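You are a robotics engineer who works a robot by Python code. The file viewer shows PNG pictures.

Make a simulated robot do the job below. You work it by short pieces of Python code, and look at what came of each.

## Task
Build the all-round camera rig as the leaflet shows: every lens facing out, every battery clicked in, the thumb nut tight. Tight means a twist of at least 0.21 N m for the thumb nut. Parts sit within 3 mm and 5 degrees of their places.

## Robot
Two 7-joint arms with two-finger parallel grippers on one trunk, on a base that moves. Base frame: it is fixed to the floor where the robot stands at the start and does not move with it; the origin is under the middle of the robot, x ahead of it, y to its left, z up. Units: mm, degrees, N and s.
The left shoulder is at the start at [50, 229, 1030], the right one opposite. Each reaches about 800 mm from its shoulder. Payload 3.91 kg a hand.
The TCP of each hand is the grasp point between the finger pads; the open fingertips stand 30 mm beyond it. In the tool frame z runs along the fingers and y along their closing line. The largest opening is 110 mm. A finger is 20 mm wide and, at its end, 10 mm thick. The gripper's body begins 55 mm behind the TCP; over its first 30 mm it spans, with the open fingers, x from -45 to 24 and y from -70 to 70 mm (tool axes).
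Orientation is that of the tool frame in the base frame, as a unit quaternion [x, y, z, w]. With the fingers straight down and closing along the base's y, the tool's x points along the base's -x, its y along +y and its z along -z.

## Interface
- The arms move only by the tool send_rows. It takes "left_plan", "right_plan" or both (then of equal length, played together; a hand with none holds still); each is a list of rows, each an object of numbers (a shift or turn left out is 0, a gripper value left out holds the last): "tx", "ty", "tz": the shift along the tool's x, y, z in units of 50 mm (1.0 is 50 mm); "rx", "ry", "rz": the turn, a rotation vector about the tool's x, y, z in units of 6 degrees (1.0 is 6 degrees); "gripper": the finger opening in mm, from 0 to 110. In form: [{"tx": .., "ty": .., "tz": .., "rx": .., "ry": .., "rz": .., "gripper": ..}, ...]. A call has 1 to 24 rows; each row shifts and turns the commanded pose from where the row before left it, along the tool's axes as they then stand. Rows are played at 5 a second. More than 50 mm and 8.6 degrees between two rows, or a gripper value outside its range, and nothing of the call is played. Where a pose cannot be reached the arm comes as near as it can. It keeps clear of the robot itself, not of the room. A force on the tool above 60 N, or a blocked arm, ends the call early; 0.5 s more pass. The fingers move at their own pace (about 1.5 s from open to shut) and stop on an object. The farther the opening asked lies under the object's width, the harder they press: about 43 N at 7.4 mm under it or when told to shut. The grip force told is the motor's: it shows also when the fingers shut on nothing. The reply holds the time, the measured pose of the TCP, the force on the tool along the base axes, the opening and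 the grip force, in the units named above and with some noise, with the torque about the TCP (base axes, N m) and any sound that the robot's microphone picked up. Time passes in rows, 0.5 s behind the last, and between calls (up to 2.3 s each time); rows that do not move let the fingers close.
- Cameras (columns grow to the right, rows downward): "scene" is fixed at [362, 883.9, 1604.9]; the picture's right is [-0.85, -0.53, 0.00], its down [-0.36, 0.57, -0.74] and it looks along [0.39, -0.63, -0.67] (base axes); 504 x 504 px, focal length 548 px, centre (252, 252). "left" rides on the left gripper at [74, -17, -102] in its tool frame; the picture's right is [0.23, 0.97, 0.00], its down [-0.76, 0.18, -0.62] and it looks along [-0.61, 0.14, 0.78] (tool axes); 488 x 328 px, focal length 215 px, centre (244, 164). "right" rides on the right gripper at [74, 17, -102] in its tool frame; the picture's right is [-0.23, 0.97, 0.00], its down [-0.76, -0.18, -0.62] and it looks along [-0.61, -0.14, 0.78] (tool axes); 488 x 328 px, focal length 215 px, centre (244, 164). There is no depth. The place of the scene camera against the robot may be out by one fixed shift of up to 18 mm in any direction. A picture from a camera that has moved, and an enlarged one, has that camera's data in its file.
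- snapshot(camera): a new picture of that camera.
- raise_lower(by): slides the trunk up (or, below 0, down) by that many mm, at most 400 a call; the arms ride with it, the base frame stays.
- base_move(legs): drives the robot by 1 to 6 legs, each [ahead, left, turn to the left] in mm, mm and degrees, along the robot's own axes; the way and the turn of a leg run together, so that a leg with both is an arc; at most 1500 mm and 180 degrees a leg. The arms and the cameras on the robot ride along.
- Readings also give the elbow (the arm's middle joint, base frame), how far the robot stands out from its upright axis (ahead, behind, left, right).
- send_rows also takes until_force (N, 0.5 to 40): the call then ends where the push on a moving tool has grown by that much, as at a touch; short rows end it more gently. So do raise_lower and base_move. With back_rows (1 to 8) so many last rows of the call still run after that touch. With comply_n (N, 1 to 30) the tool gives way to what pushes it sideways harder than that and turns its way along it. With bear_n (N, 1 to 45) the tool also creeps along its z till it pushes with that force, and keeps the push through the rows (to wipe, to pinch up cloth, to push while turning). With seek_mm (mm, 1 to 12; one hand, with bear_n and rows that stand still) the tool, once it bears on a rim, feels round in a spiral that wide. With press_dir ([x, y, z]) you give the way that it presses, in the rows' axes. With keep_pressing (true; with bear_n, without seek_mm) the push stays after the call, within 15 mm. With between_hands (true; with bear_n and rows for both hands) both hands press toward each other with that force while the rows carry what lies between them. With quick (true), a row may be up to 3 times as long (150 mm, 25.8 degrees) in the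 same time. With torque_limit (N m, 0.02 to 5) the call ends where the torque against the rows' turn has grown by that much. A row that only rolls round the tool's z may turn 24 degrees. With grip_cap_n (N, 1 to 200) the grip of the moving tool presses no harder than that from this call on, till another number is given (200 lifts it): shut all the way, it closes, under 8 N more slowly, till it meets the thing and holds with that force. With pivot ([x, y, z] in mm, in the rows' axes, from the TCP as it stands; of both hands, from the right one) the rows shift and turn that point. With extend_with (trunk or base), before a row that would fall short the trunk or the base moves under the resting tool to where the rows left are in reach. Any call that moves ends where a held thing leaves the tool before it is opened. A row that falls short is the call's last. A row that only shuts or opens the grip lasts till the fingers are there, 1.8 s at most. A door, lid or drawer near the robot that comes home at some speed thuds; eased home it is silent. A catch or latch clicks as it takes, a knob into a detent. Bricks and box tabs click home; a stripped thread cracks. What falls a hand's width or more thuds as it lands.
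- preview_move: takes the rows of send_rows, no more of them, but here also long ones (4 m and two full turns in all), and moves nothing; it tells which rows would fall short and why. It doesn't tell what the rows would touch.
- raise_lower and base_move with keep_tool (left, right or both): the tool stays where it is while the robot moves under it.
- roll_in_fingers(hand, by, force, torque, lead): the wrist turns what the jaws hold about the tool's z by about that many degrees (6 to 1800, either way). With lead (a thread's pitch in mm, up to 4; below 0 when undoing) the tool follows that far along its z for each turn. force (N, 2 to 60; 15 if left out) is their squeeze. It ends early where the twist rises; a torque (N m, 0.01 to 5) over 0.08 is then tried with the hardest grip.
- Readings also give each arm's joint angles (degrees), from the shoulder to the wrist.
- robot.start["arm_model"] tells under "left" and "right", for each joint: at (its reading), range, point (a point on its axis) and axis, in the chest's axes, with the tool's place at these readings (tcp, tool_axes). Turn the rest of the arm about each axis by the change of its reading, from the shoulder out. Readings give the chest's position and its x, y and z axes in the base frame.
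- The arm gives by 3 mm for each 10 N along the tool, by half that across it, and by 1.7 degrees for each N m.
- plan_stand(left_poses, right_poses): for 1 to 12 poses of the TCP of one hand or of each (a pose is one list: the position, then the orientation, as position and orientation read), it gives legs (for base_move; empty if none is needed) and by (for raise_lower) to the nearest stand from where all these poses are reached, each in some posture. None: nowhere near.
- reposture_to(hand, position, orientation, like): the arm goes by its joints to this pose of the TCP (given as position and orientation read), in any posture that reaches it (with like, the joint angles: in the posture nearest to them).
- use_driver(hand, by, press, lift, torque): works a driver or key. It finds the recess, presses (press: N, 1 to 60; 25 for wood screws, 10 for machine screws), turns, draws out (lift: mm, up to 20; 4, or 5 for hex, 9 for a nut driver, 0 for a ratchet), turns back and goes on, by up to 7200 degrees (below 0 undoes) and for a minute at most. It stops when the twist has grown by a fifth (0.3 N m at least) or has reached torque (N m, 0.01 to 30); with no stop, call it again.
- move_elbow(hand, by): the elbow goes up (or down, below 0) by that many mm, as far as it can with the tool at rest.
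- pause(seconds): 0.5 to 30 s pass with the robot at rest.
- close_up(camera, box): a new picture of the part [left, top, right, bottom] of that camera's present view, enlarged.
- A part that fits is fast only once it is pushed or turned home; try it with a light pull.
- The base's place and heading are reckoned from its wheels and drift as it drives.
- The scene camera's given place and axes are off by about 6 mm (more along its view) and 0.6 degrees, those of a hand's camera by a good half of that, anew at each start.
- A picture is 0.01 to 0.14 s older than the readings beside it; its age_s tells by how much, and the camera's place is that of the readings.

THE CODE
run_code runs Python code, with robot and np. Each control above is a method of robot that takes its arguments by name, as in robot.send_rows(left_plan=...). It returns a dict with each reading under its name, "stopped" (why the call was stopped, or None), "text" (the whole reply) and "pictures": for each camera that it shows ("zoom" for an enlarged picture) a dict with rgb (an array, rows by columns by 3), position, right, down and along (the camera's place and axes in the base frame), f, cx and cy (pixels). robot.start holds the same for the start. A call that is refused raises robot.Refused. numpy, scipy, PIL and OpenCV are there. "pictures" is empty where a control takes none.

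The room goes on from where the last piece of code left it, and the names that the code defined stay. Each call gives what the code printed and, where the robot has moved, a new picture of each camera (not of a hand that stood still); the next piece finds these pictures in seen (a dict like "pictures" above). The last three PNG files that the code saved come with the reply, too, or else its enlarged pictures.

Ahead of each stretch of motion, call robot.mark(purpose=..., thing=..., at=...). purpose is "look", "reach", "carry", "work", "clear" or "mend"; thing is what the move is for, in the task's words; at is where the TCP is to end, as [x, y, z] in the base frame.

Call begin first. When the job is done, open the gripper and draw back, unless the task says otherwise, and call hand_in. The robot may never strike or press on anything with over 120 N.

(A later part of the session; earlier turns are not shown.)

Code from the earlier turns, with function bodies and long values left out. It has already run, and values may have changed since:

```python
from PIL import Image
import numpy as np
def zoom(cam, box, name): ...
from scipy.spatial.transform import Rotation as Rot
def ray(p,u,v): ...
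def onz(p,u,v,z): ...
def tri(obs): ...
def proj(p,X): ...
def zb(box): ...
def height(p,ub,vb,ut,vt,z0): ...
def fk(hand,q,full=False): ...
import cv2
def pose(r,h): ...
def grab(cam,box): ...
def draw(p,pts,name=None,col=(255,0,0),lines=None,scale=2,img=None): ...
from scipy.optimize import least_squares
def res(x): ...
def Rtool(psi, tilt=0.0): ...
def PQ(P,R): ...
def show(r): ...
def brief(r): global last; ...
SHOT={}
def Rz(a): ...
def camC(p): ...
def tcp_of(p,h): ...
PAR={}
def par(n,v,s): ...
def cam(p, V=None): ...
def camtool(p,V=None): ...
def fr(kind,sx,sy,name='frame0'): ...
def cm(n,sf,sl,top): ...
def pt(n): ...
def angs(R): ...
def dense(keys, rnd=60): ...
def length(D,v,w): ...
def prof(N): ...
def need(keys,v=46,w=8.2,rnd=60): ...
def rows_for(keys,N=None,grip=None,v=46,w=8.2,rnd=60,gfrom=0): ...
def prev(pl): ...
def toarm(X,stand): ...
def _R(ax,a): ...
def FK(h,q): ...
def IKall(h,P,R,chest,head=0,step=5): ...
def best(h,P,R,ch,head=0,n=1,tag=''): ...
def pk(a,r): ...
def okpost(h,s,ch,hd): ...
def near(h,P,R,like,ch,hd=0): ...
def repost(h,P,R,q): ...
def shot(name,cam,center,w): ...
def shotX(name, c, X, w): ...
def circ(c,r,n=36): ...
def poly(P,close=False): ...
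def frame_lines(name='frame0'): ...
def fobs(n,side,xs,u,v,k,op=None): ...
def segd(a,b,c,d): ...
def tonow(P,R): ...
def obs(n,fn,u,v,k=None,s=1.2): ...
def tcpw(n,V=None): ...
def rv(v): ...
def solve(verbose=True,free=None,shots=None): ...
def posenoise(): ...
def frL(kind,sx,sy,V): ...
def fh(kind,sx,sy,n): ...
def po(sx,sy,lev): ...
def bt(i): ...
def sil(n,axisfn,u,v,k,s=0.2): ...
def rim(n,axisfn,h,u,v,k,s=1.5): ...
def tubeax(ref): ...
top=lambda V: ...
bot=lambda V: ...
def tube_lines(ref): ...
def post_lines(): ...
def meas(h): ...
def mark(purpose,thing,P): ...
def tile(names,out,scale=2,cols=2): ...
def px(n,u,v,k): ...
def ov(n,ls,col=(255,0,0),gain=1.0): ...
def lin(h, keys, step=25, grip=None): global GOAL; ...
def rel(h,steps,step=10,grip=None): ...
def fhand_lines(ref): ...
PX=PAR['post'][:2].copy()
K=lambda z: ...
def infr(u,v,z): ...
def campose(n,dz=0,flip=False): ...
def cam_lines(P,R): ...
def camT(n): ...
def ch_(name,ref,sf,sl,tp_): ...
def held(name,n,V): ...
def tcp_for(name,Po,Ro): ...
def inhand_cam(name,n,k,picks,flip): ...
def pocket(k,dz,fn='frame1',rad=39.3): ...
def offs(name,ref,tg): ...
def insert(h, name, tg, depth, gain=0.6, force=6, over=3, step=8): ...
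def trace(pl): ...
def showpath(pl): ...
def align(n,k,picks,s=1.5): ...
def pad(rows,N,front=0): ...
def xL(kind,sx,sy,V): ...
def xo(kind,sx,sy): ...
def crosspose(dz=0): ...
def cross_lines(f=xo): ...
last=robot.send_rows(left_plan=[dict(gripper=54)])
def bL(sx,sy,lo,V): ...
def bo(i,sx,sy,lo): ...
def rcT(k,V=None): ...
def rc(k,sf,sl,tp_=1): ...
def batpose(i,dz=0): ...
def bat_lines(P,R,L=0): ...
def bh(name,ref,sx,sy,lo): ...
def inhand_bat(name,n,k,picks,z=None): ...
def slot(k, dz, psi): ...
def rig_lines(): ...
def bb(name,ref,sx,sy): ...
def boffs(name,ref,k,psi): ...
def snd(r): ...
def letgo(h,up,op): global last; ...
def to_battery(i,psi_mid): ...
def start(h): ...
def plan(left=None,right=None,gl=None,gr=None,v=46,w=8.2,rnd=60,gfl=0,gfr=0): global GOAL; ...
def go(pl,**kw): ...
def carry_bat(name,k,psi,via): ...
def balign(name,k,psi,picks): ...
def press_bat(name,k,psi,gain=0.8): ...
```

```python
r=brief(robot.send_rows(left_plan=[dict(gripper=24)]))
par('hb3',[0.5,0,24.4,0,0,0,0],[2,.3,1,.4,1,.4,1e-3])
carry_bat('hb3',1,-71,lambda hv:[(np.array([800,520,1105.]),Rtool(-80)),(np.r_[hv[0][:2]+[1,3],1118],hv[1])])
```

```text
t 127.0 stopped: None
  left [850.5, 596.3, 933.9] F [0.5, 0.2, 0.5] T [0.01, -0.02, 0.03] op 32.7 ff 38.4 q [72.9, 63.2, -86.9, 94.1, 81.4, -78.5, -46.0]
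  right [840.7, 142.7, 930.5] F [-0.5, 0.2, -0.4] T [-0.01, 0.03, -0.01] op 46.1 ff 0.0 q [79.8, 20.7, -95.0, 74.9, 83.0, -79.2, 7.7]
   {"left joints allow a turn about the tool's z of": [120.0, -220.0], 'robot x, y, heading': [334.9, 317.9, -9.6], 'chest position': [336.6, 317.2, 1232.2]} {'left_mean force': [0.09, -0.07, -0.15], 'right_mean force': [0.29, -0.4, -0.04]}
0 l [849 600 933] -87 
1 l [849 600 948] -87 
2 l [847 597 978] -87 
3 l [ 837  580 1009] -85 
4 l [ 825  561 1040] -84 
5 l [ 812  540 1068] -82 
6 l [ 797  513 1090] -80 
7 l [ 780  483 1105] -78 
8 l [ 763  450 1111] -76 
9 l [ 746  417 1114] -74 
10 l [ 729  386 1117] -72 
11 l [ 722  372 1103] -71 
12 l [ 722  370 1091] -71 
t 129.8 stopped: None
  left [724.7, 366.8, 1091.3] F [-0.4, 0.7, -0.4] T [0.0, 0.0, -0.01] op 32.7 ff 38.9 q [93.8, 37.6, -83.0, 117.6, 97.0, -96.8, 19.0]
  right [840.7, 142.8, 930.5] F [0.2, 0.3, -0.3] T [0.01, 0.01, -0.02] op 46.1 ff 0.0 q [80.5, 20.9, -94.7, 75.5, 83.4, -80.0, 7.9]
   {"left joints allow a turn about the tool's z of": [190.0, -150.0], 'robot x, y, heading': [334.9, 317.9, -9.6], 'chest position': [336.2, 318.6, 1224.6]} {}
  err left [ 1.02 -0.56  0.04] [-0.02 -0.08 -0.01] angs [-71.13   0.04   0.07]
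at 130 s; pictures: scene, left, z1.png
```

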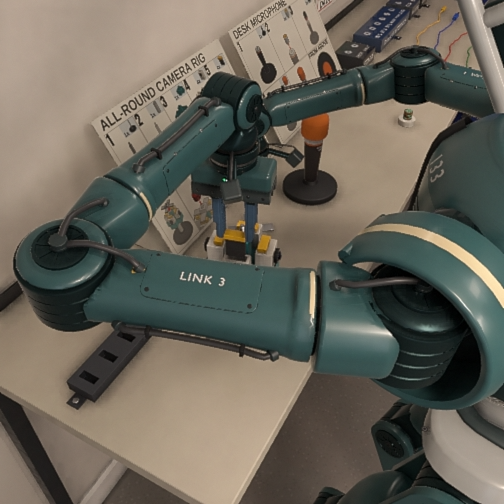

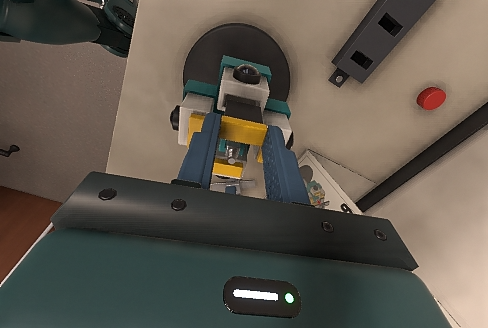

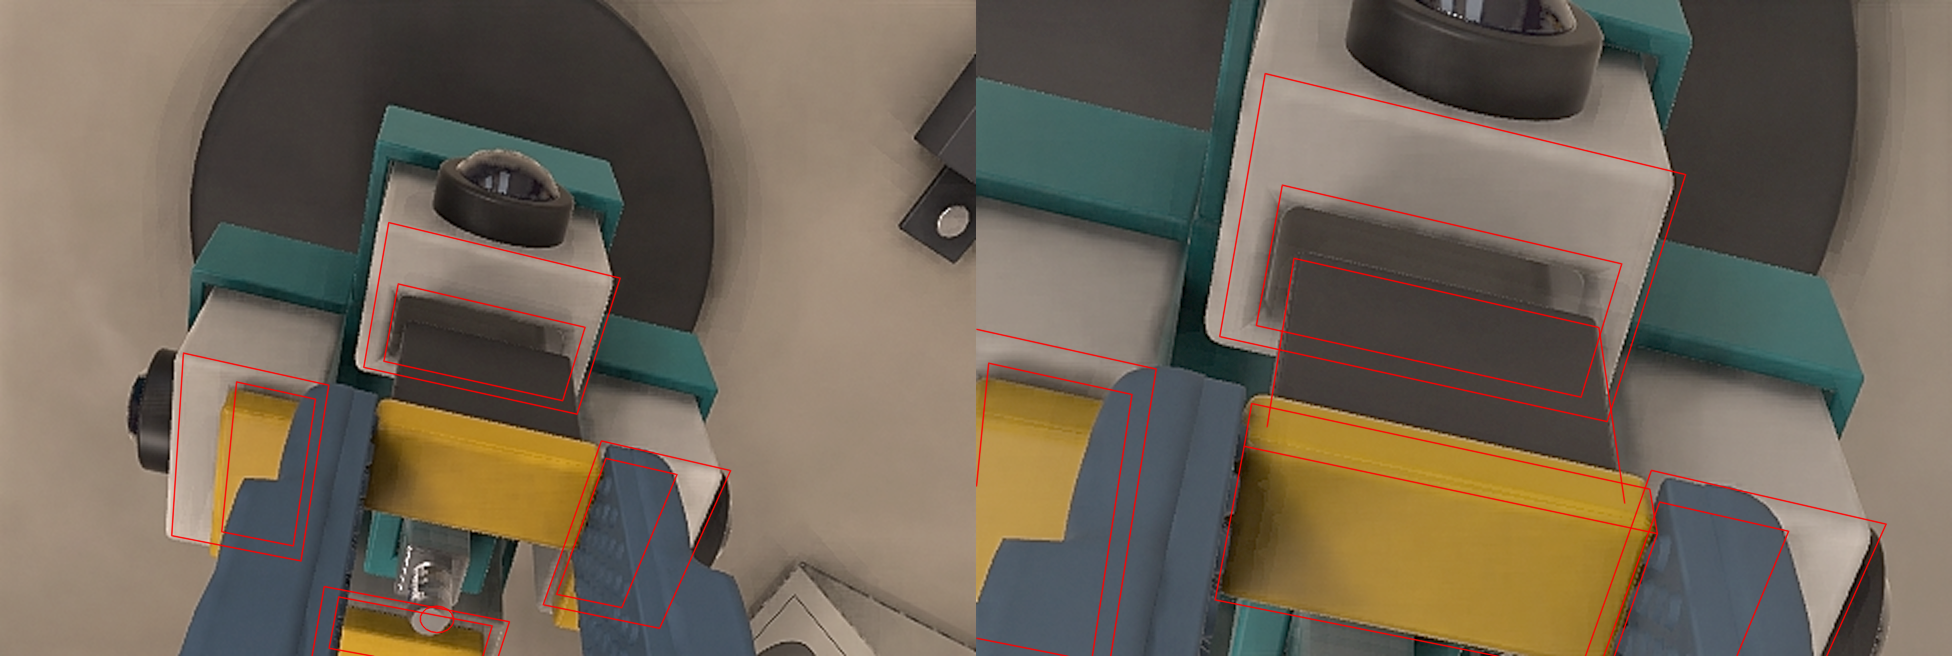

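```python
for sx,sy,u,v in [(-1,-1,1297,252),(-1,1,1595,319)]: obs('lh1b',bb('hb3','lh1b',sx,sy),u,v,1,s=2)
inhand_bat('hb3','lh1b',1,[(-1,-1,1,1251,395),(-1,1,1,1644,480),(-1,1,0,1652,521),(1,-1,0,1222,592)],z=24.8)
balign('hb3',1,-71,[('b',1,1,1,1249,76),('b',1,1,-1,1674,178),('b',1,-1,1,1205,336),('',2,1,-1,174,354),('',0,1,1,722,474)])
press_bat('hb3',1,-71,gain=0.7)
```

```text
hb3 [ 0.68 -0.05 25.53  0.03  0.3  -0.1   0.  ] +- [0.49 0.19 0.8  0.3  0.52 0.35 0.  ]
rms lh1b:0.5/1.0
e_left_129.8 [ 1.04  0.81 -0.3   0.   -0.02  0.17] +- [0.27 0.32 0.67 0.15 0.15 0.31]
rms lh1b:0.5/1.0 lh1:0.2/0.3
tip offset [0.93 1.51 5.8 ] rot [-0.03  0.24  0.24]
t 130.9 stopped: None
  left [724.1, 368.3, 1075.2] F [0.6, 0.6, 1.1] T [-0.02, 0.0, 0.02] op 32.7 ff 38.3 q [91.9, 37.9, -84.2, 118.4, 94.6, -95.5, 19.1]
  right [840.7, 142.8, 930.6] F [0.0, 0.6, 0.6] T [-0.01, 0.02, 0.02] op 46.1 ff 0.2 q [80.5, 20.9, -94.7, 75.5, 83.4, -80.0, 7.9]
   {"left joints allow a turn about the tool's z of": [190.0, -150.0], 'robot x, y, heading': [334.9, 317.9, -9.6], 'chest position': [336.1, 318.6, 1224.7]} {}
  err left [0.42 1.19 1.18] [0.35 0.05 0.13] angs [-71.1   -0.05   0.09]
tip at [ -0.79   1.27 -10.82]
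t 132.8 stopped: None
  left [722.5, 367.4, 1053.3] F [-1.2, 2.4, 21.0] T [0.11, 0.16, -0.03] op 32.7 ff 38.8 q [89.3, 38.1, -85.8, 118.9, 91.2, -93.5, 19.1]
  right [838.8, 143.8, 931.4] F [-0.2, 0.4, 0.5] T [0.0, -0.03, 0.01] op 46.1 ff 0.1 q [80.5, 20.9, -94.7, 75.5, 83.4, -79.9, 7.9]
   {"left joints allow a turn about the tool's z of": [190.0, -150.0], 'robot x, y, heading': [334.9, 318.0, -9.6], 'chest position': [334.8, 318.5, 1225.5], 'heard': 'snap'} {}
  err left [-1.19 -0.32  8.12] [-0.13 -0.06  0.02] angs [-71.08   0.09   0.11]
cap top over camera 9.114625123040469 heard snap
at 133 s; pictures: scene, left
```

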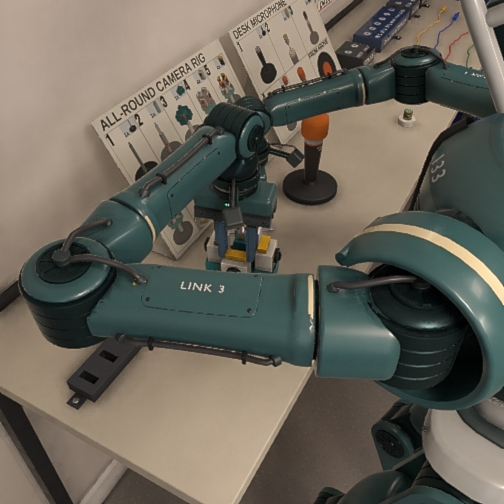

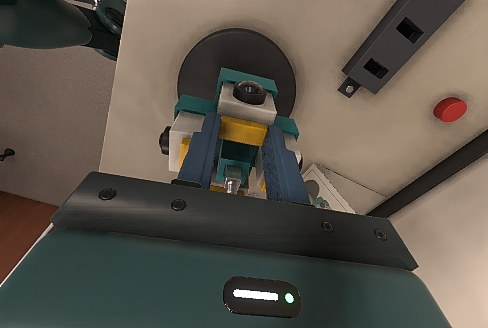

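```python
mark('clear','battery',meas('left')[0]+[0,0,60])
letgo('left',7,48)
Pl0,Rl0=meas('left'); T=PAR['T'][0]
def nutpose(dz=0,psi=-40): return np.r_[PAR['nut'][:2],T+3.5+30+dz],Rtool(psi)
hn=nutpose(32); gx=crosspose(1)
pl=plan(left=[(np.r_[Pl0[:2],1108],Rl0),(np.r_[hn[0][:2]+[-25,-5],1050],Rtool(-45)),hn],right=[gx],rnd=[20,80],v=42)
prev(pl)
pl2=plan(left=[(np.r_[Pl0[:2],1108],Rl0),(np.r_[hn[0][:2]+[-25,-5],1050],Rtool(-45)),hn,nutpose(0)],rnd=[20,80,5],v=42); prev(pl2)
```

```text
None [722.9, 365.9, 1051.3] [-0.6, 0.2, 1.0] None
13 rows: every row is in reach
14 rows: every row is in reach
at 134 s; pictures: scene, left
```

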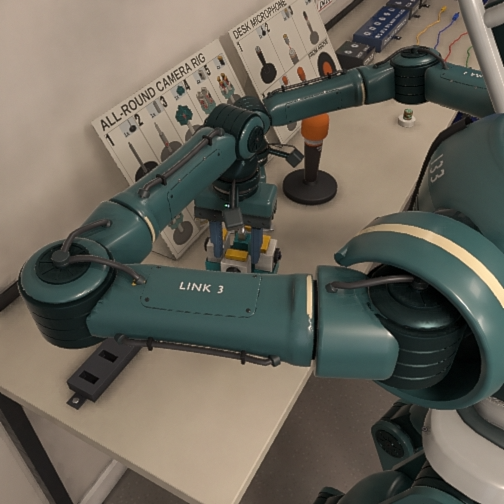

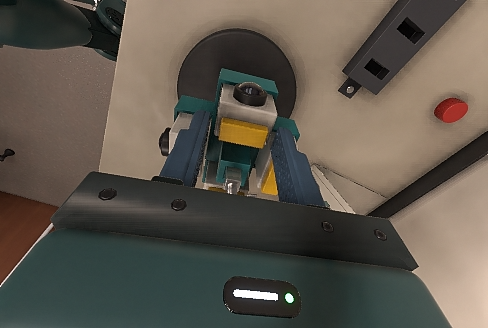

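```python
pl=plan(left=[(np.r_[Pl0[:2],1108],Rl0),(np.r_[hn[0][:2]+[-25,-5],1050],Rtool(-45)),hn],right=[gx],rnd=[20,80],v=42)
mark('reach','cross and thumb nut',gx[0])
r=go(pl)
shotX('r30','right',np.r_[PAR['cross'][:2],868],220); shotX('l30','left',PAR['nut']-[0,0,6],100); shotX('s30','scene',np.r_[PX,1010],84)
tile([ov('r30',cross_lines()),ov('l30',poly(circ(PAR['nut'],15))+poly(circ(np.r_[PAR['nut'][:2],T],15)))],'z1.png'); tile([ov('s30',post_lines()+frame_lines('frame1'))],'z2.png')
```

```text
t 136.7 stopped: None
  left [1007.1, 477.4, 925.3] F [-0.2, -0.3, -0.5] T [0.03, 0.0, 0.05] op 47.7 ff 0.1 q [77.9, 19.7, -85.4, 32.1, 83.9, -80.6, -18.5]
  right [840.2, 142.6, 898.4] F [-0.3, -0.7, -0.3] T [0.0, -0.02, -0.01] op 46.1 ff 0.1 q [77.1, 19.8, -95.6, 72.7, 81.2, -76.9, 6.9]
   {"left joints allow a turn about the tool's z of": [150.0, -190.0], "right joints allow a turn about the tool's z of": [170.0, -180.0], 'robot x, y, heading': [334.9, 317.9, -9.6], 'chest position': [337.8, 317.7, 1227.2]} {}
  err left [ 0.46 -2.13 -1.23] [-0.39  0.01 -0.4 ] angs [-40.4    0.25  -0.31]
  err right [-1.42  0.1   0.66] [0.11 0.04 0.03] angs [38.21  0.03  0.11]
at 137 s; pictures: scene, right, left, z1.png, z2.png
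```

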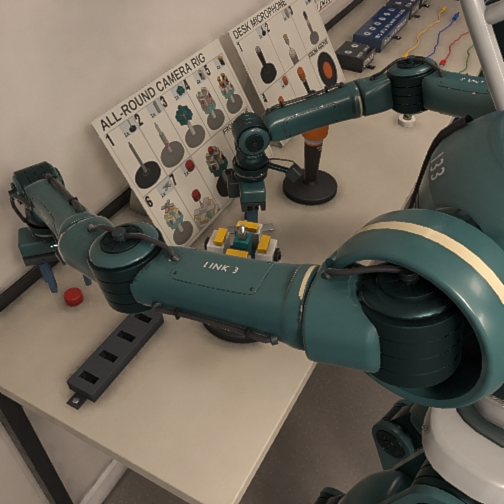

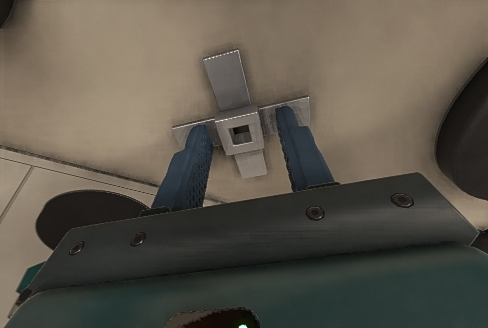

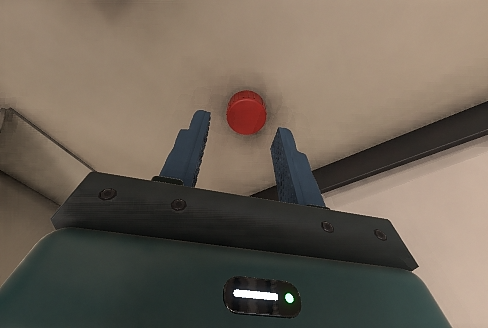

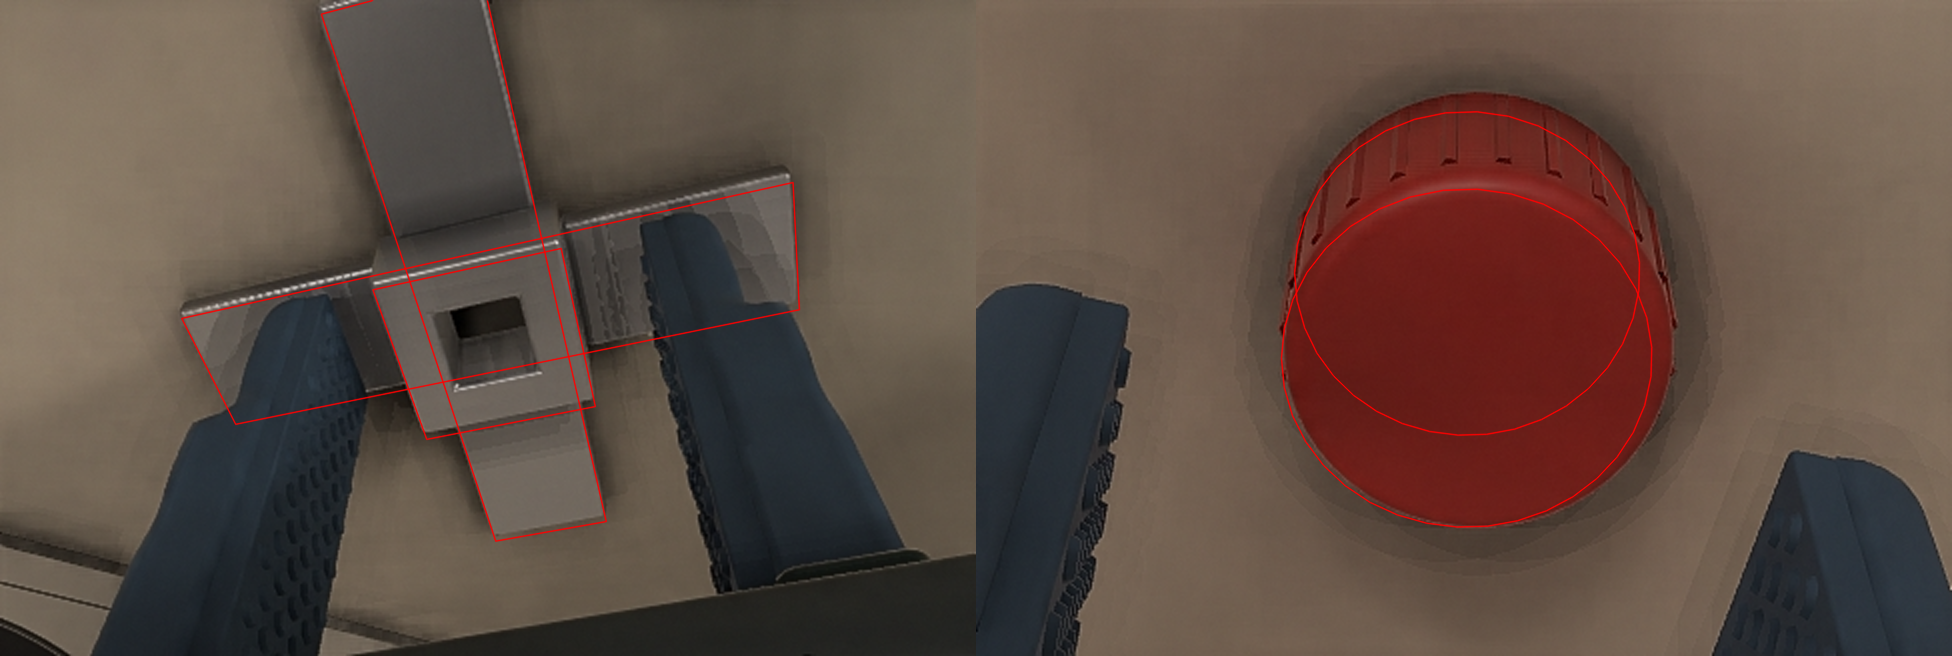

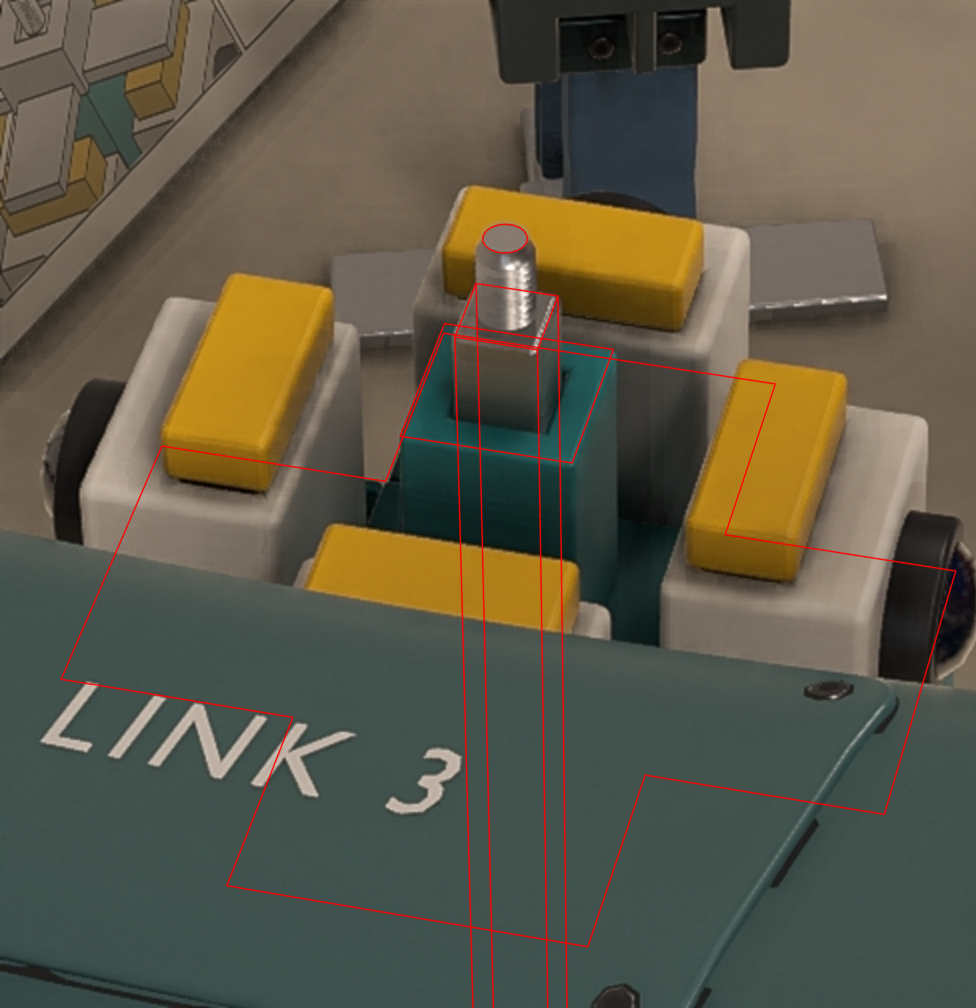

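```python
par('nut0',[1005,483],[3,3]); par('ndim',[16,17],[1,2])
def nutax0(V): return np.r_[V['nut0'],V['T'][0]],np.array([0,0,1.]),V['ndim'][0]
ntop=lambda V:V['ndim'][1]-0.5; nbot=lambda V:0.5
for u,v in [(1282,360),(1673,345),(1477,528),(1477,178),(1340,484),(1615,478)]: rim('l30',nutax0,ntop,u,v,1,s=2)
for u,v in [(1477,92),(1390,113),(1565,112)]: rim('l30',nutax0,nbot,u,v,1,s=2)
for u,v in [(1074,155),(1214,130),(1146,89),(1140,183)]: rim('s_bat',nutax0,ntop,u,v,1,s=1.5)
rim('s_bat',nutax0,nbot,1140,226,1)
posenoise(); solve(['nut0','ndim','e_left_136.7'],free=['nut0','ndim','e_left_136.7'],shots=['l30','s_bat'])
Lnut=(meas('left'),last['left_position'])
r=brief(robot.send_rows(right_plan=[dict(gripper=18)]))
Pr0,Rr0=meas('right')
par('hX',[-0.3,0,Pr0[2]-T,0,0,0,0],[2,.3,1,.4,.6,.4,1e-3])
def xh(ref):
    def f(kind,sx,sy):
        def fn(V): P,R=held('hX',ref,V); return P+R@xL(kind,sx,sy,V)
        return fn
    return f
hv=tcp_for('hX',np.r_[PX,1056+6],Rz(19))
pl=plan(right=[(Pr0+[0,0,50],Rr0),(np.array([810,205,1110.]),Rtool(30)),(np.r_[hv[0][:2]+[1,-2],1125],hv[1]),hv],rnd=[25,70,15],v=40)
showpath(pl); mark('carry','cross',hv[0]-[0,0,32])
r=go(pl)
shotX('r31','right',np.r_[PX,1050],200); shotX('s31','scene',np.r_[PX,1055],84)
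ls=cross_lines(xh('r31'))+post_lines()
tile([ov('s31',ls),ov('r31',ls+rig_lines())],'z1.png')
```

```text
nut0 [1004.45  484.39] +- [0.61 0.48]
ndim [15.84 17.35] +- [0.18 0.67]
e_left_136.7 [-0.33 -0.01  0.04 -0.01 -0.01  0.  ] +- [0.52 0.46 0.66 0.12 0.12 0.12]
rms s_bat:0.5/2.3 l30:0.7/1.7
t 137.4 stopped: None
  left [1007.2, 477.6, 925.6] F [1.0, 0.7, -0.4] T [-0.01, -0.01, -0.01] op 47.7 ff 0.1 q [78.0, 19.8, -85.4, 32.3, 83.8, -80.6, -18.4]
  right [840.2, 142.7, 898.4] F [0.3, 0.5, 0.2] T [0.04, 0.01, -0.01] op 27.4 ff 40.4 q [77.1, 19.8, -95.6, 72.7, 81.3, -76.9, 6.8]
   {"right joints allow a turn about the tool's z of": [170.0, -180.0], 'robot x, y, heading': [334.9, 317.9, -9.6], 'chest position': [337.8, 317.7, 1227.1]} {'left_mean force': [0.05, 0.05, 0.05], 'right_mean force': [0.24, -0.11, 0.19]}
0 r [839 146 898] 38 
1 r [839 146 913] 38 
2 r [838 148 944] 38 
3 r [833 158 980] 37 
4 r [ 827  170 1015] 35 
5 r [ 821  183 1050] 33 
6 r [ 811  201 1082] 31 
7 r [ 797  227 1105] 28 
8 r [ 779  259 1116] 25 
9 r [ 760  291 1120] 23 
10 r [ 742  322 1124] 20 
11 r [ 733  336 1112] 19 
12 r [ 733  337 1100] 19 
t 140.2 stopped: None
  left [1007.1, 477.4, 925.3] F [-0.2, 0.0, -0.1] T [0.0, -0.02, -0.01] op 47.7 ff 0.1 q [79.5, 20.1, -89.9, 32.8, 87.9, -79.7, -18.1]
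  right [735.9, 335.3, 1098.5] F [0.0, -0.1, -0.5] T [-0.04, 0.0, -0.02] op 27.4 ff 40.5 q [97.1, 0.8, -85.9, 87.7, 97.1, -94.5, 58.9]
   {"right joints allow a turn about the tool's z of": [110.0, -230.0], 'robot x, y, heading': [334.9, 317.9, -9.6], 'chest position': [336.2, 317.3, 1223.3]} {}
  err right [ 1.28  1.54 -1.07] [-0.14  0.18  0.13] angs [19.13 -0.21 -0.07]
at 140 s; pictures: scene, right, z1.png
```

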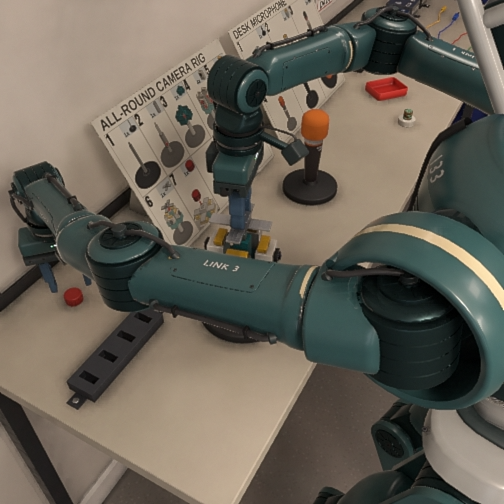

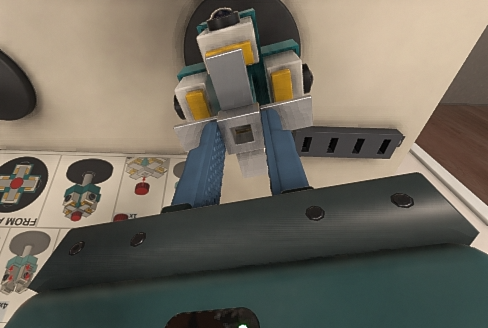

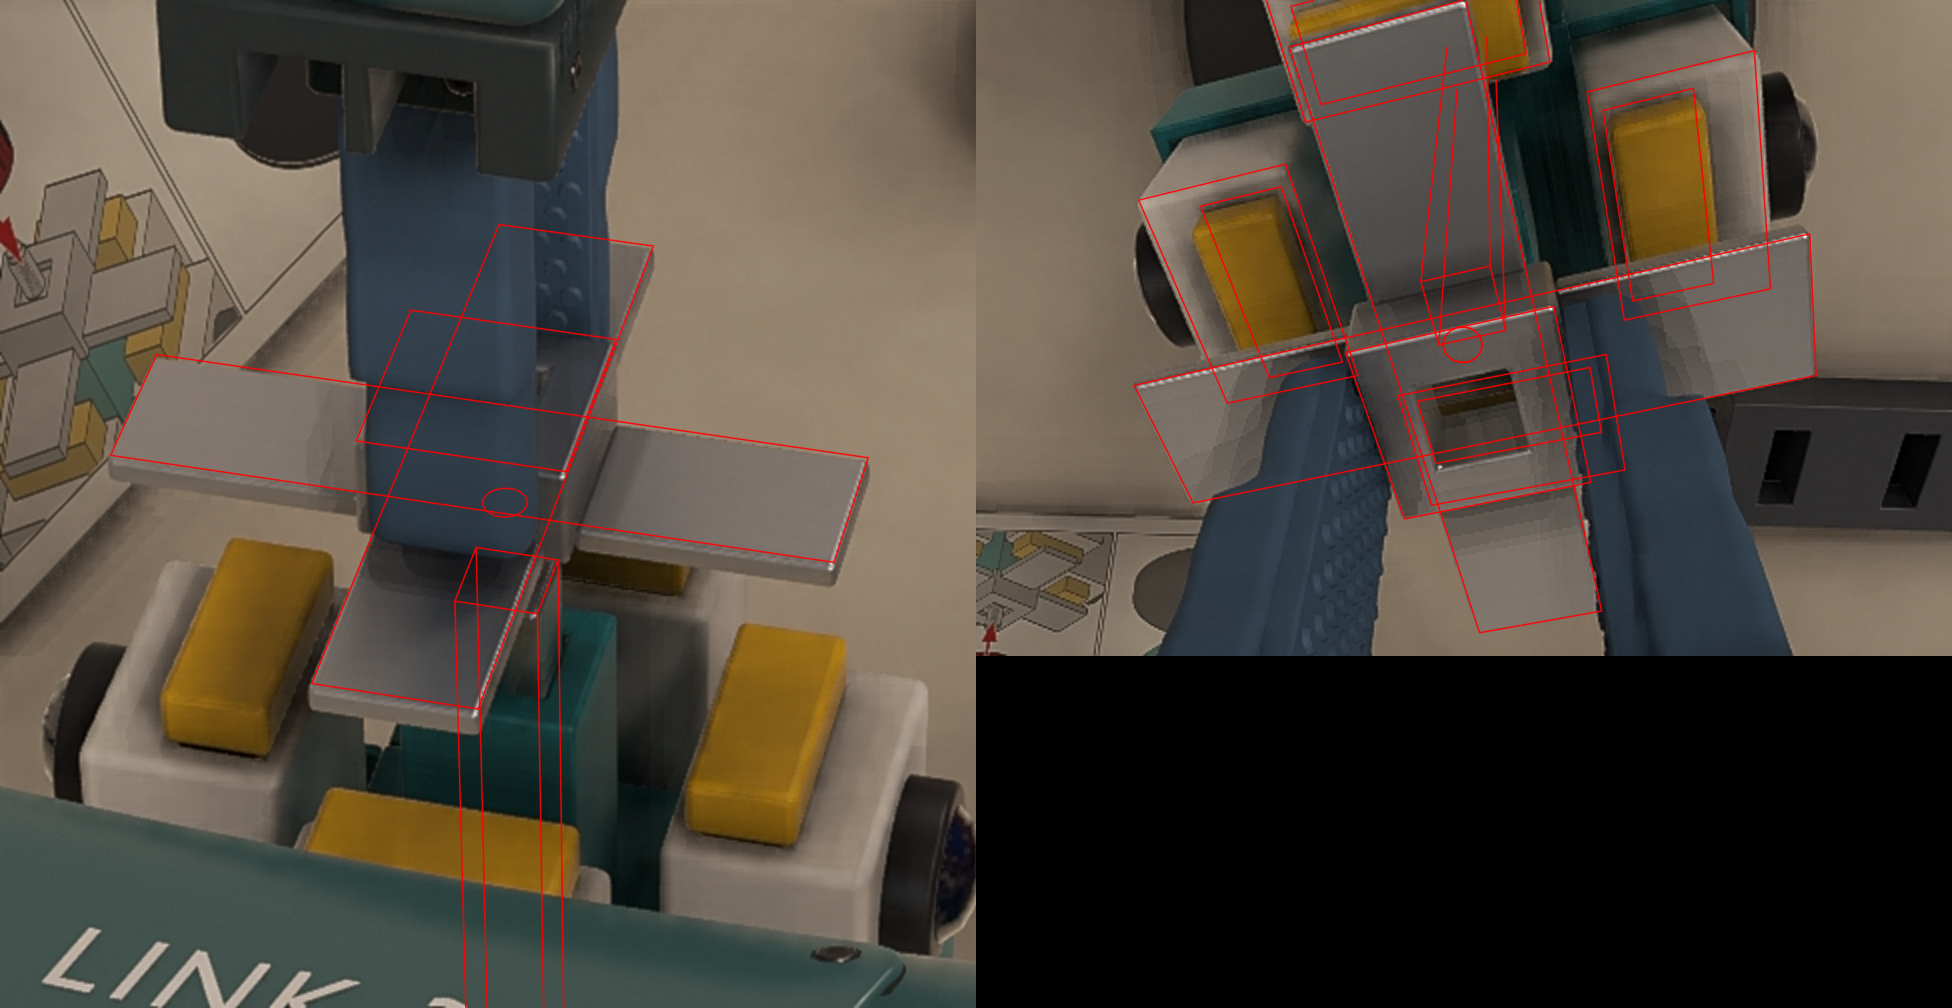

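```python
X=xh('r31')
for kind,sx,sy,u,v in [('X',1,-1,155,357),('X',1,1,109,458),('X',-1,-1,869,460),('X',-1,1,833,566),('Y',1,1,310,688),('Y',-1,1,477,713),('Y',-1,-1,654,249),('hub',-1,1,564,475)]: obs('s31',X(kind,sx,sy),u,v,0,s=1.5)
for kind,sx,sy,u,v in [('X',-1,-1,1292,47),('X',-1,1,1463,3),('Y',-1,-1,1136,386),('Y',1,-1,1192,503),('Y',-1,1,1809,235),('Y',1,1,1816,377),('X',1,-1,1479,632),('hub',-1,-1,1349,354),('hub',-1,1,1553,308)]: obs('r31',X(kind,sx,sy),u,v,1,s=1.5)
obs('r31',fr('Y',-1,-1,'frame1'),1151,131,1,s=2); obs('r31',rc(3,1,-1),1137,201,1,s=2.5); obs('r31',rc(1,1,1),1759,53,1,s=2.5)
posenoise(); e='e_right_%s'%last['t']; solve(['hX',e],free=['hX',e],shots=['s31','r31'])
PX=PAR['post'][:2].copy(); tg=(np.r_[PX,1056.],Rz(19.0)); offs('hX','r31',tg)
r=insert('right','hX',tg,26.3,gain=0.7,force=5,step=5)
shotX('s32','scene',np.r_[PX,1035],84); tile([ov('s32',post_lines())],'z1.png')
```

```text
hX [-0.6   0.01 37.96  0.08  0.04  0.07 -0.  ] +- [0.19 0.13 0.37 0.24 0.27 0.15 0.  ]
e_right_140.2 [-0.21 -0.07 -0.34 -0.01 -0.02  0.02] +- [0.28 0.36 0.44 0.11 0.11 0.11]
rms s31:0.3/0.7 r31:0.5/1.1
offset in target axes [1.71 1.38 4.48] rot [-0.16  0.21  0.01]
t 142.6 stopped: stopped in row 8 (right hand): the force on the tool changed by as much as was asked; the commanded pose now lies on the row's line, as far along as the tool got
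  left [1007.1, 477.5, 925.4] F [0.3, 0.3, 0.2] T [-0.01, -0.03, -0.01] op 47.7 ff 0.1 q [79.5, 20.1, -89.9, 32.8, 87.9, -79.7, -18.0]
  right [732.4, 335.0, 1068.3] F [0.2, -0.1, -0.1] T [0.02, 0.03, -0.04] op 27.4 ff 40.5 q [94.0, 1.7, -88.1, 89.9, 93.8, -91.8, 59.8]
   {"right joints allow a turn about the tool's z of": [110.0, -230.0], 'robot x, y, heading': [334.9, 317.9, -9.6], 'chest position': [336.1, 317.3, 1223.3], 'stopped in row 8 (right hand)': "the force on the tool changed by as much as was asked; the commanded pose now lies on the row's line, as far along as the tool got"} {}
  err right [-0.96 -0.02  3.26] [ 0.11 -0.2  -0.04] angs [19.03  0.27  0.12]
object at [ -0.21   0.77 -26.04]
at 143 s; pictures: scene, right, z1.png
```

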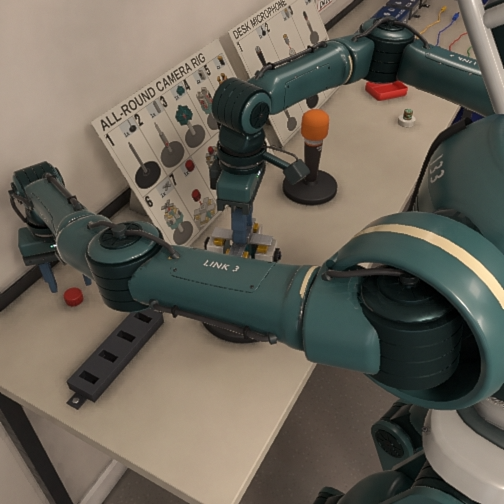

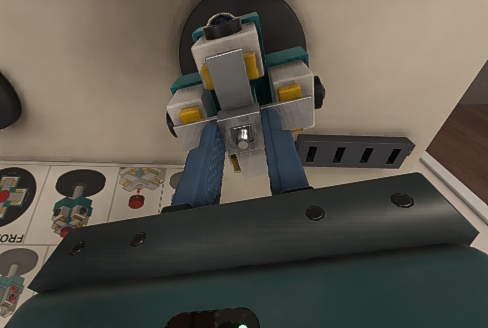

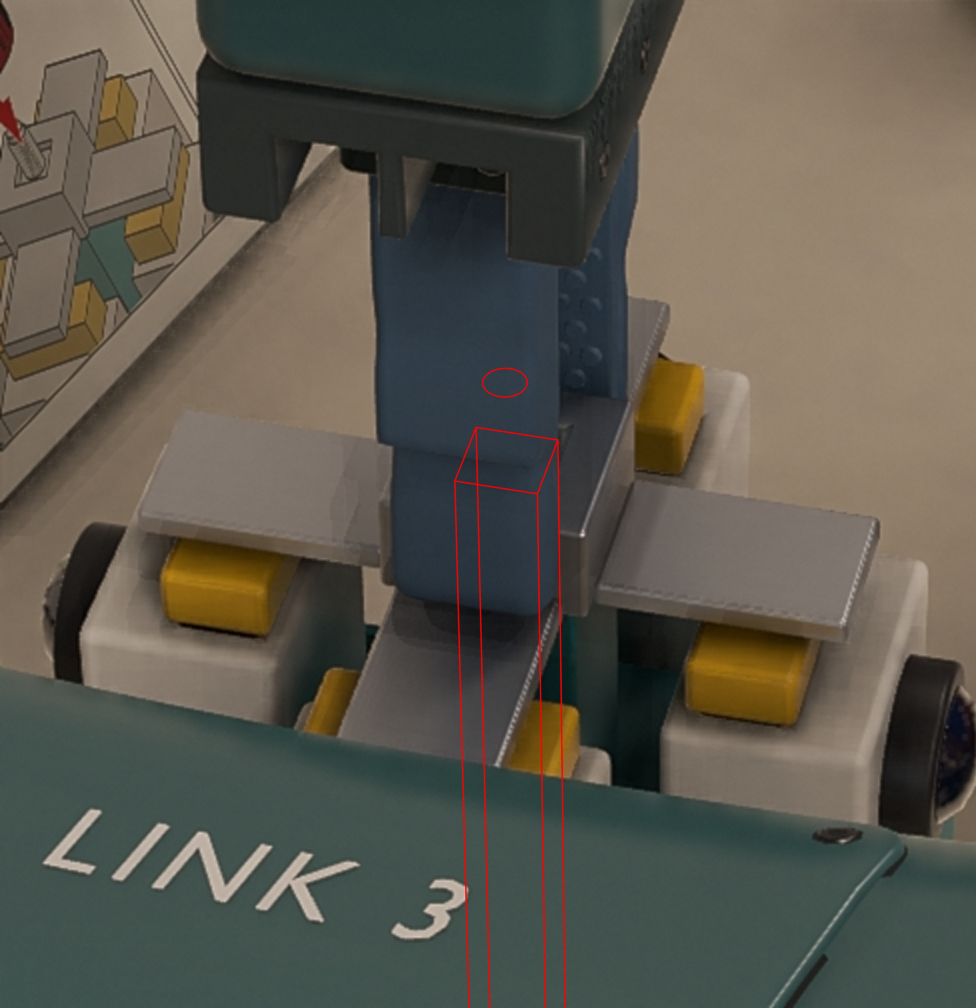

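```python
mark('clear','cross',meas('right')[0]+[0,0,40])
letgo('right',0,50)
Pr0,Rr0=meas('right'); w=PAR['frame1'][2]; out=Rz(w)@np.array([-1,0,0.]); C0=np.r_[PAR['frame1'][:2],0]
Rh=Rtool(w,58); tip=C0+out*38+[0,0,971]; Gh=tip-Rh[:,2]*30
PAR['nut']=np.r_[PAR['nut0'],T+17.35]; gn=nutpose(0.3)
pl=plan(right=[(Pr0+[0,0,38],Rr0),(C0+out*112+[0,0,1080],Rtool(w,40)),(Gh-Rh[:,2]*42,Rh),(Gh,Rh)],left=[(gn[0]+[0,0,15],gn[1]),gn],rnd=[14,40,20],v=34,gr=68,gfr=3)
showpath(pl); prev(pl)
```

```text
None [732.4, 335.0, 1068.3] [-0.2, -0.1, 0.2] None
0 l [1006  481  925] -40 r [ 732  338 1068] 19 d 340
1 l [1006  482  923] -40 r [ 732  338 1081] 19 d 347
2 l [1005  482  921] -40 r [ 725  336 1103] 19 d 365
3 l [1005  483  917] -40 r [ 703  328 1099] 19 d 385
4 l [1005  483  914] -40 r [ 682  320 1093] 19 d 404
5 l [1005  484  911] -40 r [ 660  313 1088] 19 d 423
6 l [1005  484  907] -40 r [ 643  307 1079] 19 d 438
7 l [1004  484  904] -40 r [ 633  303 1061] 19 d 442
8 l [1004  484  900] -40 r [ 636  304 1032] 19 d 431
9 l [1004  484  897] -40 r [ 648  309 1004] 19 d 411
10 l [1004  484  895] -40 r [665 314 992] 19 d 392
11 l [1004  484  894] -40 r [673 317 987] 19 d 382
11 rows: right hand would fall short: row 8 (row 8: the arm would meet the robot's body; short by 15.0 mm and 4.0 degrees; another posture of the arm reaches the last pose; with extend_with the robot looks for a place from which the rows are in reach)
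at 143 s; pictures: scene, right
```

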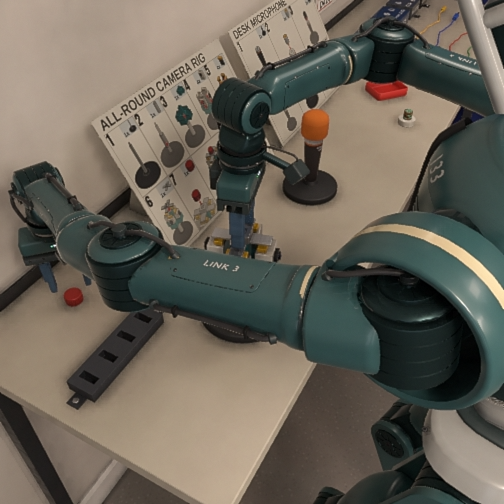

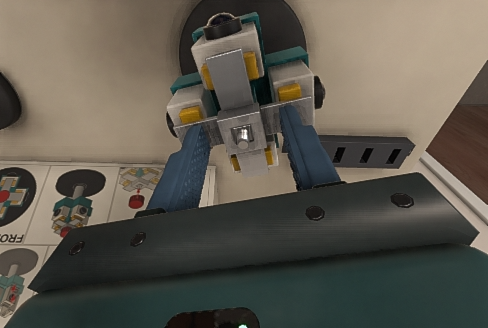

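```python
out=Rz(w+270)@np.array([1,0,0.]); Rh=Rtool(w+90,55); tip=C0+out*38+[0,0,971]; Gh=tip-Rh[:,2]*30
pl=plan(right=[(Pr0+[0,0,36],Rr0),(C0+out*110+[-15,0,1085],Rtool(w+65,32)),(Gh-Rh[:,2]*45,Rh),(Gh,Rh)],left=[(gn[0]+[0,0,15],gn[1]),gn],rnd=[10,40,18],v=34,gr=68,gfr=3)
showpath(pl); prev(pl)
```

```text
0 l [1006  481  925] -40 r [ 732  338 1068] 19 d 340
1 l [1006  481  924] -40 r [ 732  338 1081] 19 d 347
2 l [1006  482  922] -40 r [ 733  334 1102] 21 d 358
3 l [1005  482  920] -40 r [ 735  323 1101] 28 d 362
4 l [1005  483  918] -40 r [ 738  311 1099] 36 d 366
5 l [1005  483  916] -40 r [ 740  299 1097] 43 d 369
6 l [1005  483  914] -40 r [ 743  288 1095] 50 d 374
7 l [1005  484  912] -40 r [ 745  276 1093] 58 d 378
8 l [1005  484  910] -40 r [ 747  265 1090] 65 d 383
9 l [1005  484  908] -40 r [ 750  255 1086] 72 d 386
10 l [1005  484  906] -40 r [ 753  247 1080] 79 d 387
11 l [1004  484  904] -40 r [ 755  241 1072] 86 d 386
12 l [1004  484  902] -40 r [ 758  238 1060] 92 d 382
13 l [1004  484  900] -40 r [ 761  240 1044] 98 d 374
14 l [1004  484  898] -40 r [ 763  242 1027] 104 d 365
15 l [1004  484  896] -40 r [ 762  255 1006] 109 d 352
16 l [1004  484  895] -40 r [756 271 994] 109 d 342
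17 l [1004  484  894] -40 r [754 279 988] 109 d 338
17 rows: every row is in reach
at 143 s; pictures: scene
```

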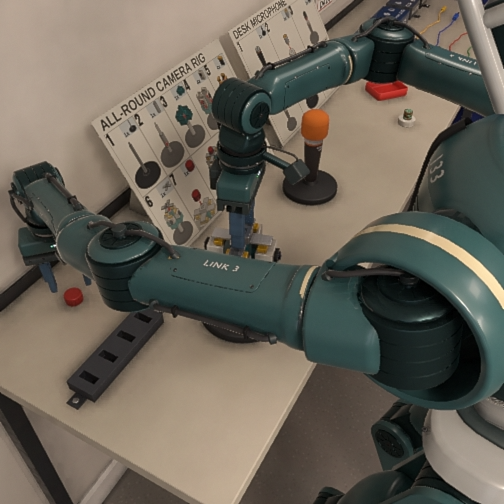

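```python
mark('reach','rig frame and thumb nut',Gh)
r=go(pl); print(last['right_elbow'])
shot('r33','right',(244,150),260); shot('l33','left',(246,122),100)
N0=np.r_[PAR['nut0'],T]
tile([ov('r33',frame_lines('frame1')),ov('l33',poly(circ(N0+[0,0,16.85],15.84))+poly(circ(N0+[0,0,.5],15.84)))],'z1.png')
```

```text
t 146.9 stopped: None
  left [1005.0, 480.9, 894.5] F [-0.4, 0.1, -0.4] T [-0.01, -0.02, -0.02] op 47.7 ff 0.0 q [75.6, 17.3, -88.8, 26.8, 86.8, -76.3, -21.3]
  right [755.6, 274.5, 990.2] F [-0.6, 0.3, 0.1] T [0.02, 0.01, 0.02] op 68.7 ff 0.0 q [60.3, 25.0, -70.4, 84.5, 114.1, -70.9, -72.3]
   {"left joints allow a turn about the tool's z of": [150.0, -190.0], "right joints allow a turn about the tool's z of": [270.0, -100.0], 'robot x, y, heading': [334.9, 317.9, -9.6], 'chest position': [337.5, 317.1, 1230.2]} {}
  err left [-0.48  0.67 -0.14] [-0.31  0.02 -0.41] angs [-40.41   0.18  -0.25]
  err right [ 0.58 -1.06  2.15] [ 0.04 -0.18 -0.08] angs [108.98  54.98  -0.18]
[579.4, -72.7, 1092.6]
at 147 s; pictures: scene, right, left, z1.png
```

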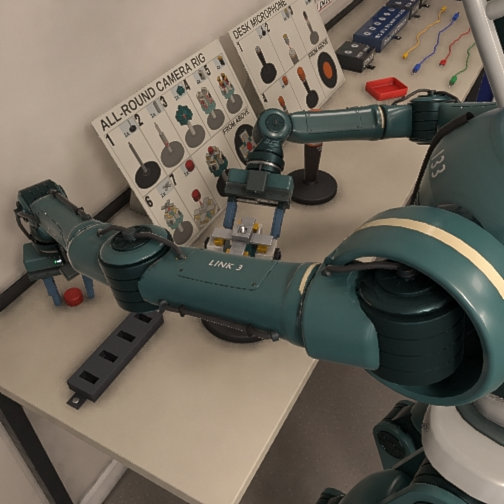

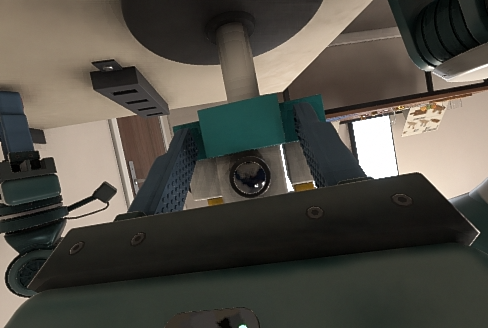

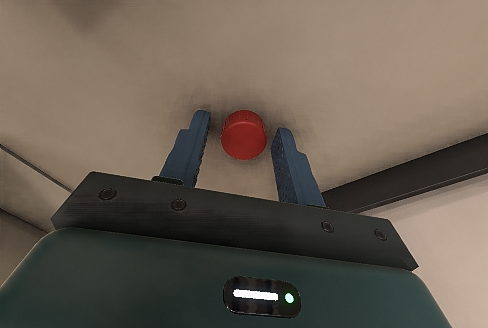

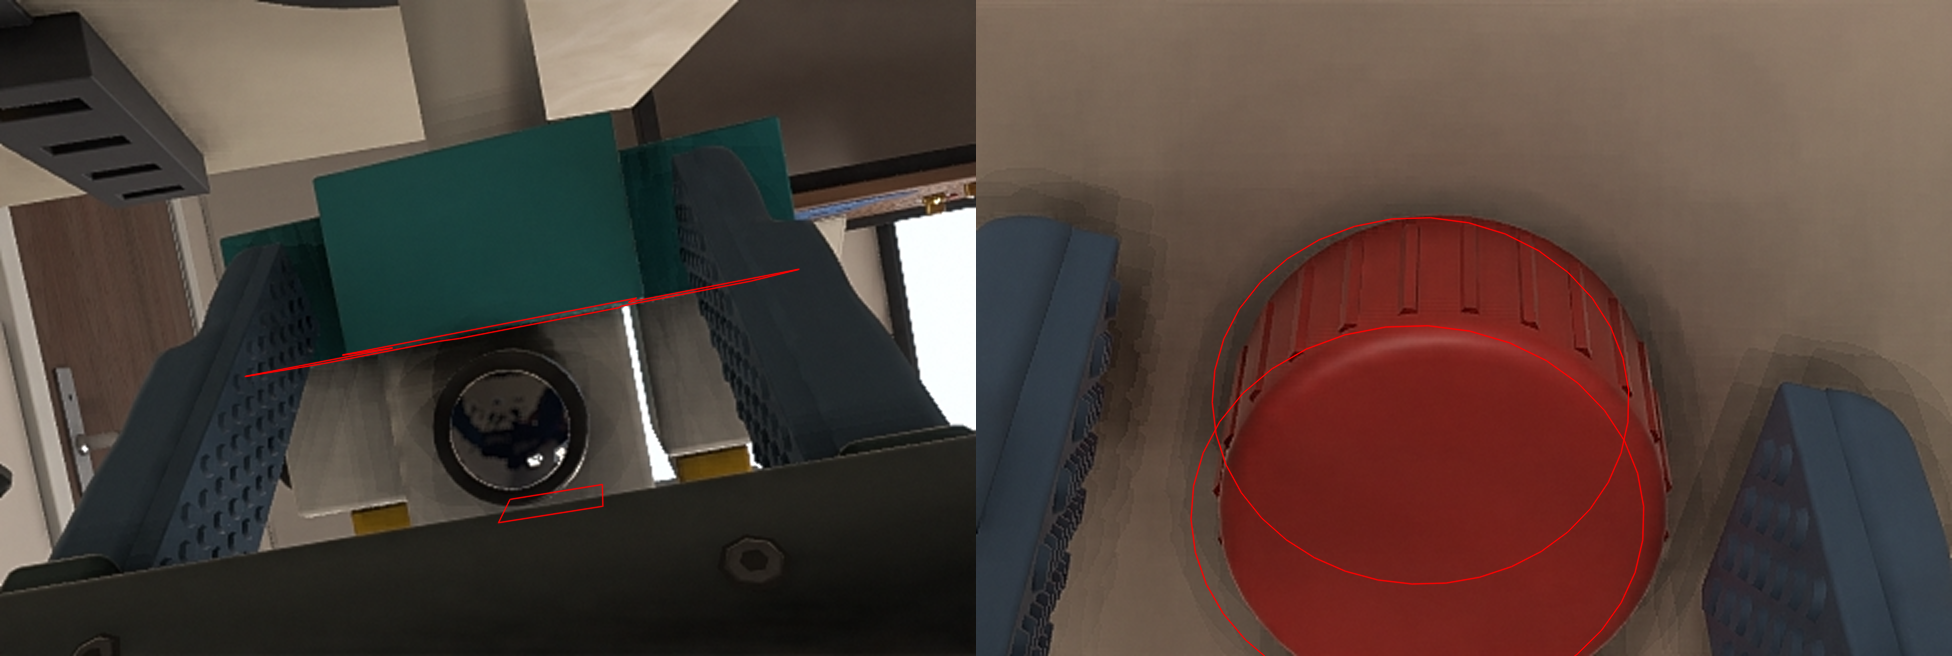

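```python
def redfit(n,z,show=None,sz=0.7):
    p=SHOT[n]; im=p['rgb'].astype(float); m=((im[...,0]>1.7*im[...,1])&(im[...,0]>1.7*im[...,2])&(im[...,0]>30)).astype(np.uint8)
    m=cv2.morphologyEx(m,cv2.MORPH_OPEN,np.ones((5,5),np.uint8)); cs,_=cv2.findContours(m,cv2.RETR_EXTERNAL,cv2.CHAIN_APPROX_NONE)
    C=max(cs,key=len)[:,0].astype(float)[::4]; c=camtool(p); r,h=15.75,PAR['ndim'][1]; th=np.linspace(0,2*np.pi,72,endpoint=False)
    def model(x):
        ring=lambda rr,zz: np.c_[x[0]+rr*np.cos(th),x[1]+rr*np.sin(th),np.full(72,x[2]-zz)]
        q=proj(c,np.vstack([ring(r-.8,0),ring(r,.8),ring(r,h-.8),ring(r-.8,h)]))
        from scipy.spatial import ConvexHull
        return ConvexHull(q)
    def f(x):
        E=model(x).equations; return np.r_[((C@E[:,:2].T+E[:,2]).max(1)+0.5)/3,(x[2]-z)/sz]
    s=least_squares(f,[0,0,z],loss='cauchy',f_scale=0.5); print('nut bottom in tool',s.x,'median res px',np.median(np.abs(s.fun[:-1]))*3)
    if show:
        H=model(s.x); img=cv2.resize(p['rgb'],None,fx=2,fy=2,interpolation=cv2.INTER_CUBIC)
        cv2.polylines(img,[((H.points[H.vertices]*2+.5)*16).astype(np.int32)],True,(0,255,0),1,cv2.LINE_AA,4); Image.fromarray(img).save(show)
    return s.x
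shot('l33','left',(244,135),100)
xn=redfit('l33',meas('left')[0][2]-T,'z1.png')
for kind,sx,sy,u,v in [('Yb',1,-1,314,177),('Yb',-1,-1,611,112),('Y',1,-1,346,354),('Y',-1,-1,642,298),('Xb',1,-1,220,240),('Xb',-1,-1,779,117)]: obs('r33',fr(kind,sx,sy,'frame1'),u,v,0,s=1.5)
posenoise(); e='e_right_%s'%last['t']; solve([e],free=[e],shots=['r33'])
Pn,Rn=meas('right'); print('pocket middle in tool',Rn.T@(tip-Pn),np.degrees(Rot.from_matrix(Rn.T@Rh).as_rotvec()))
```

```text
nut bottom in tool [ 0.31  1.01 33.03] median res px 0.5807114479901543
e_right_146.9 [ 0.88  0.3  -0.31 -0.   -0.04 -0.  ] +- [0.24 0.52 0.22 0.12 0.11 0.12]
rms r33:0.5/0.9
pocket middle in tool [ 0.72  0.9  32.4 ] [-0.13 -0.07  0.19]
at 147 s; pictures: z1.png
```

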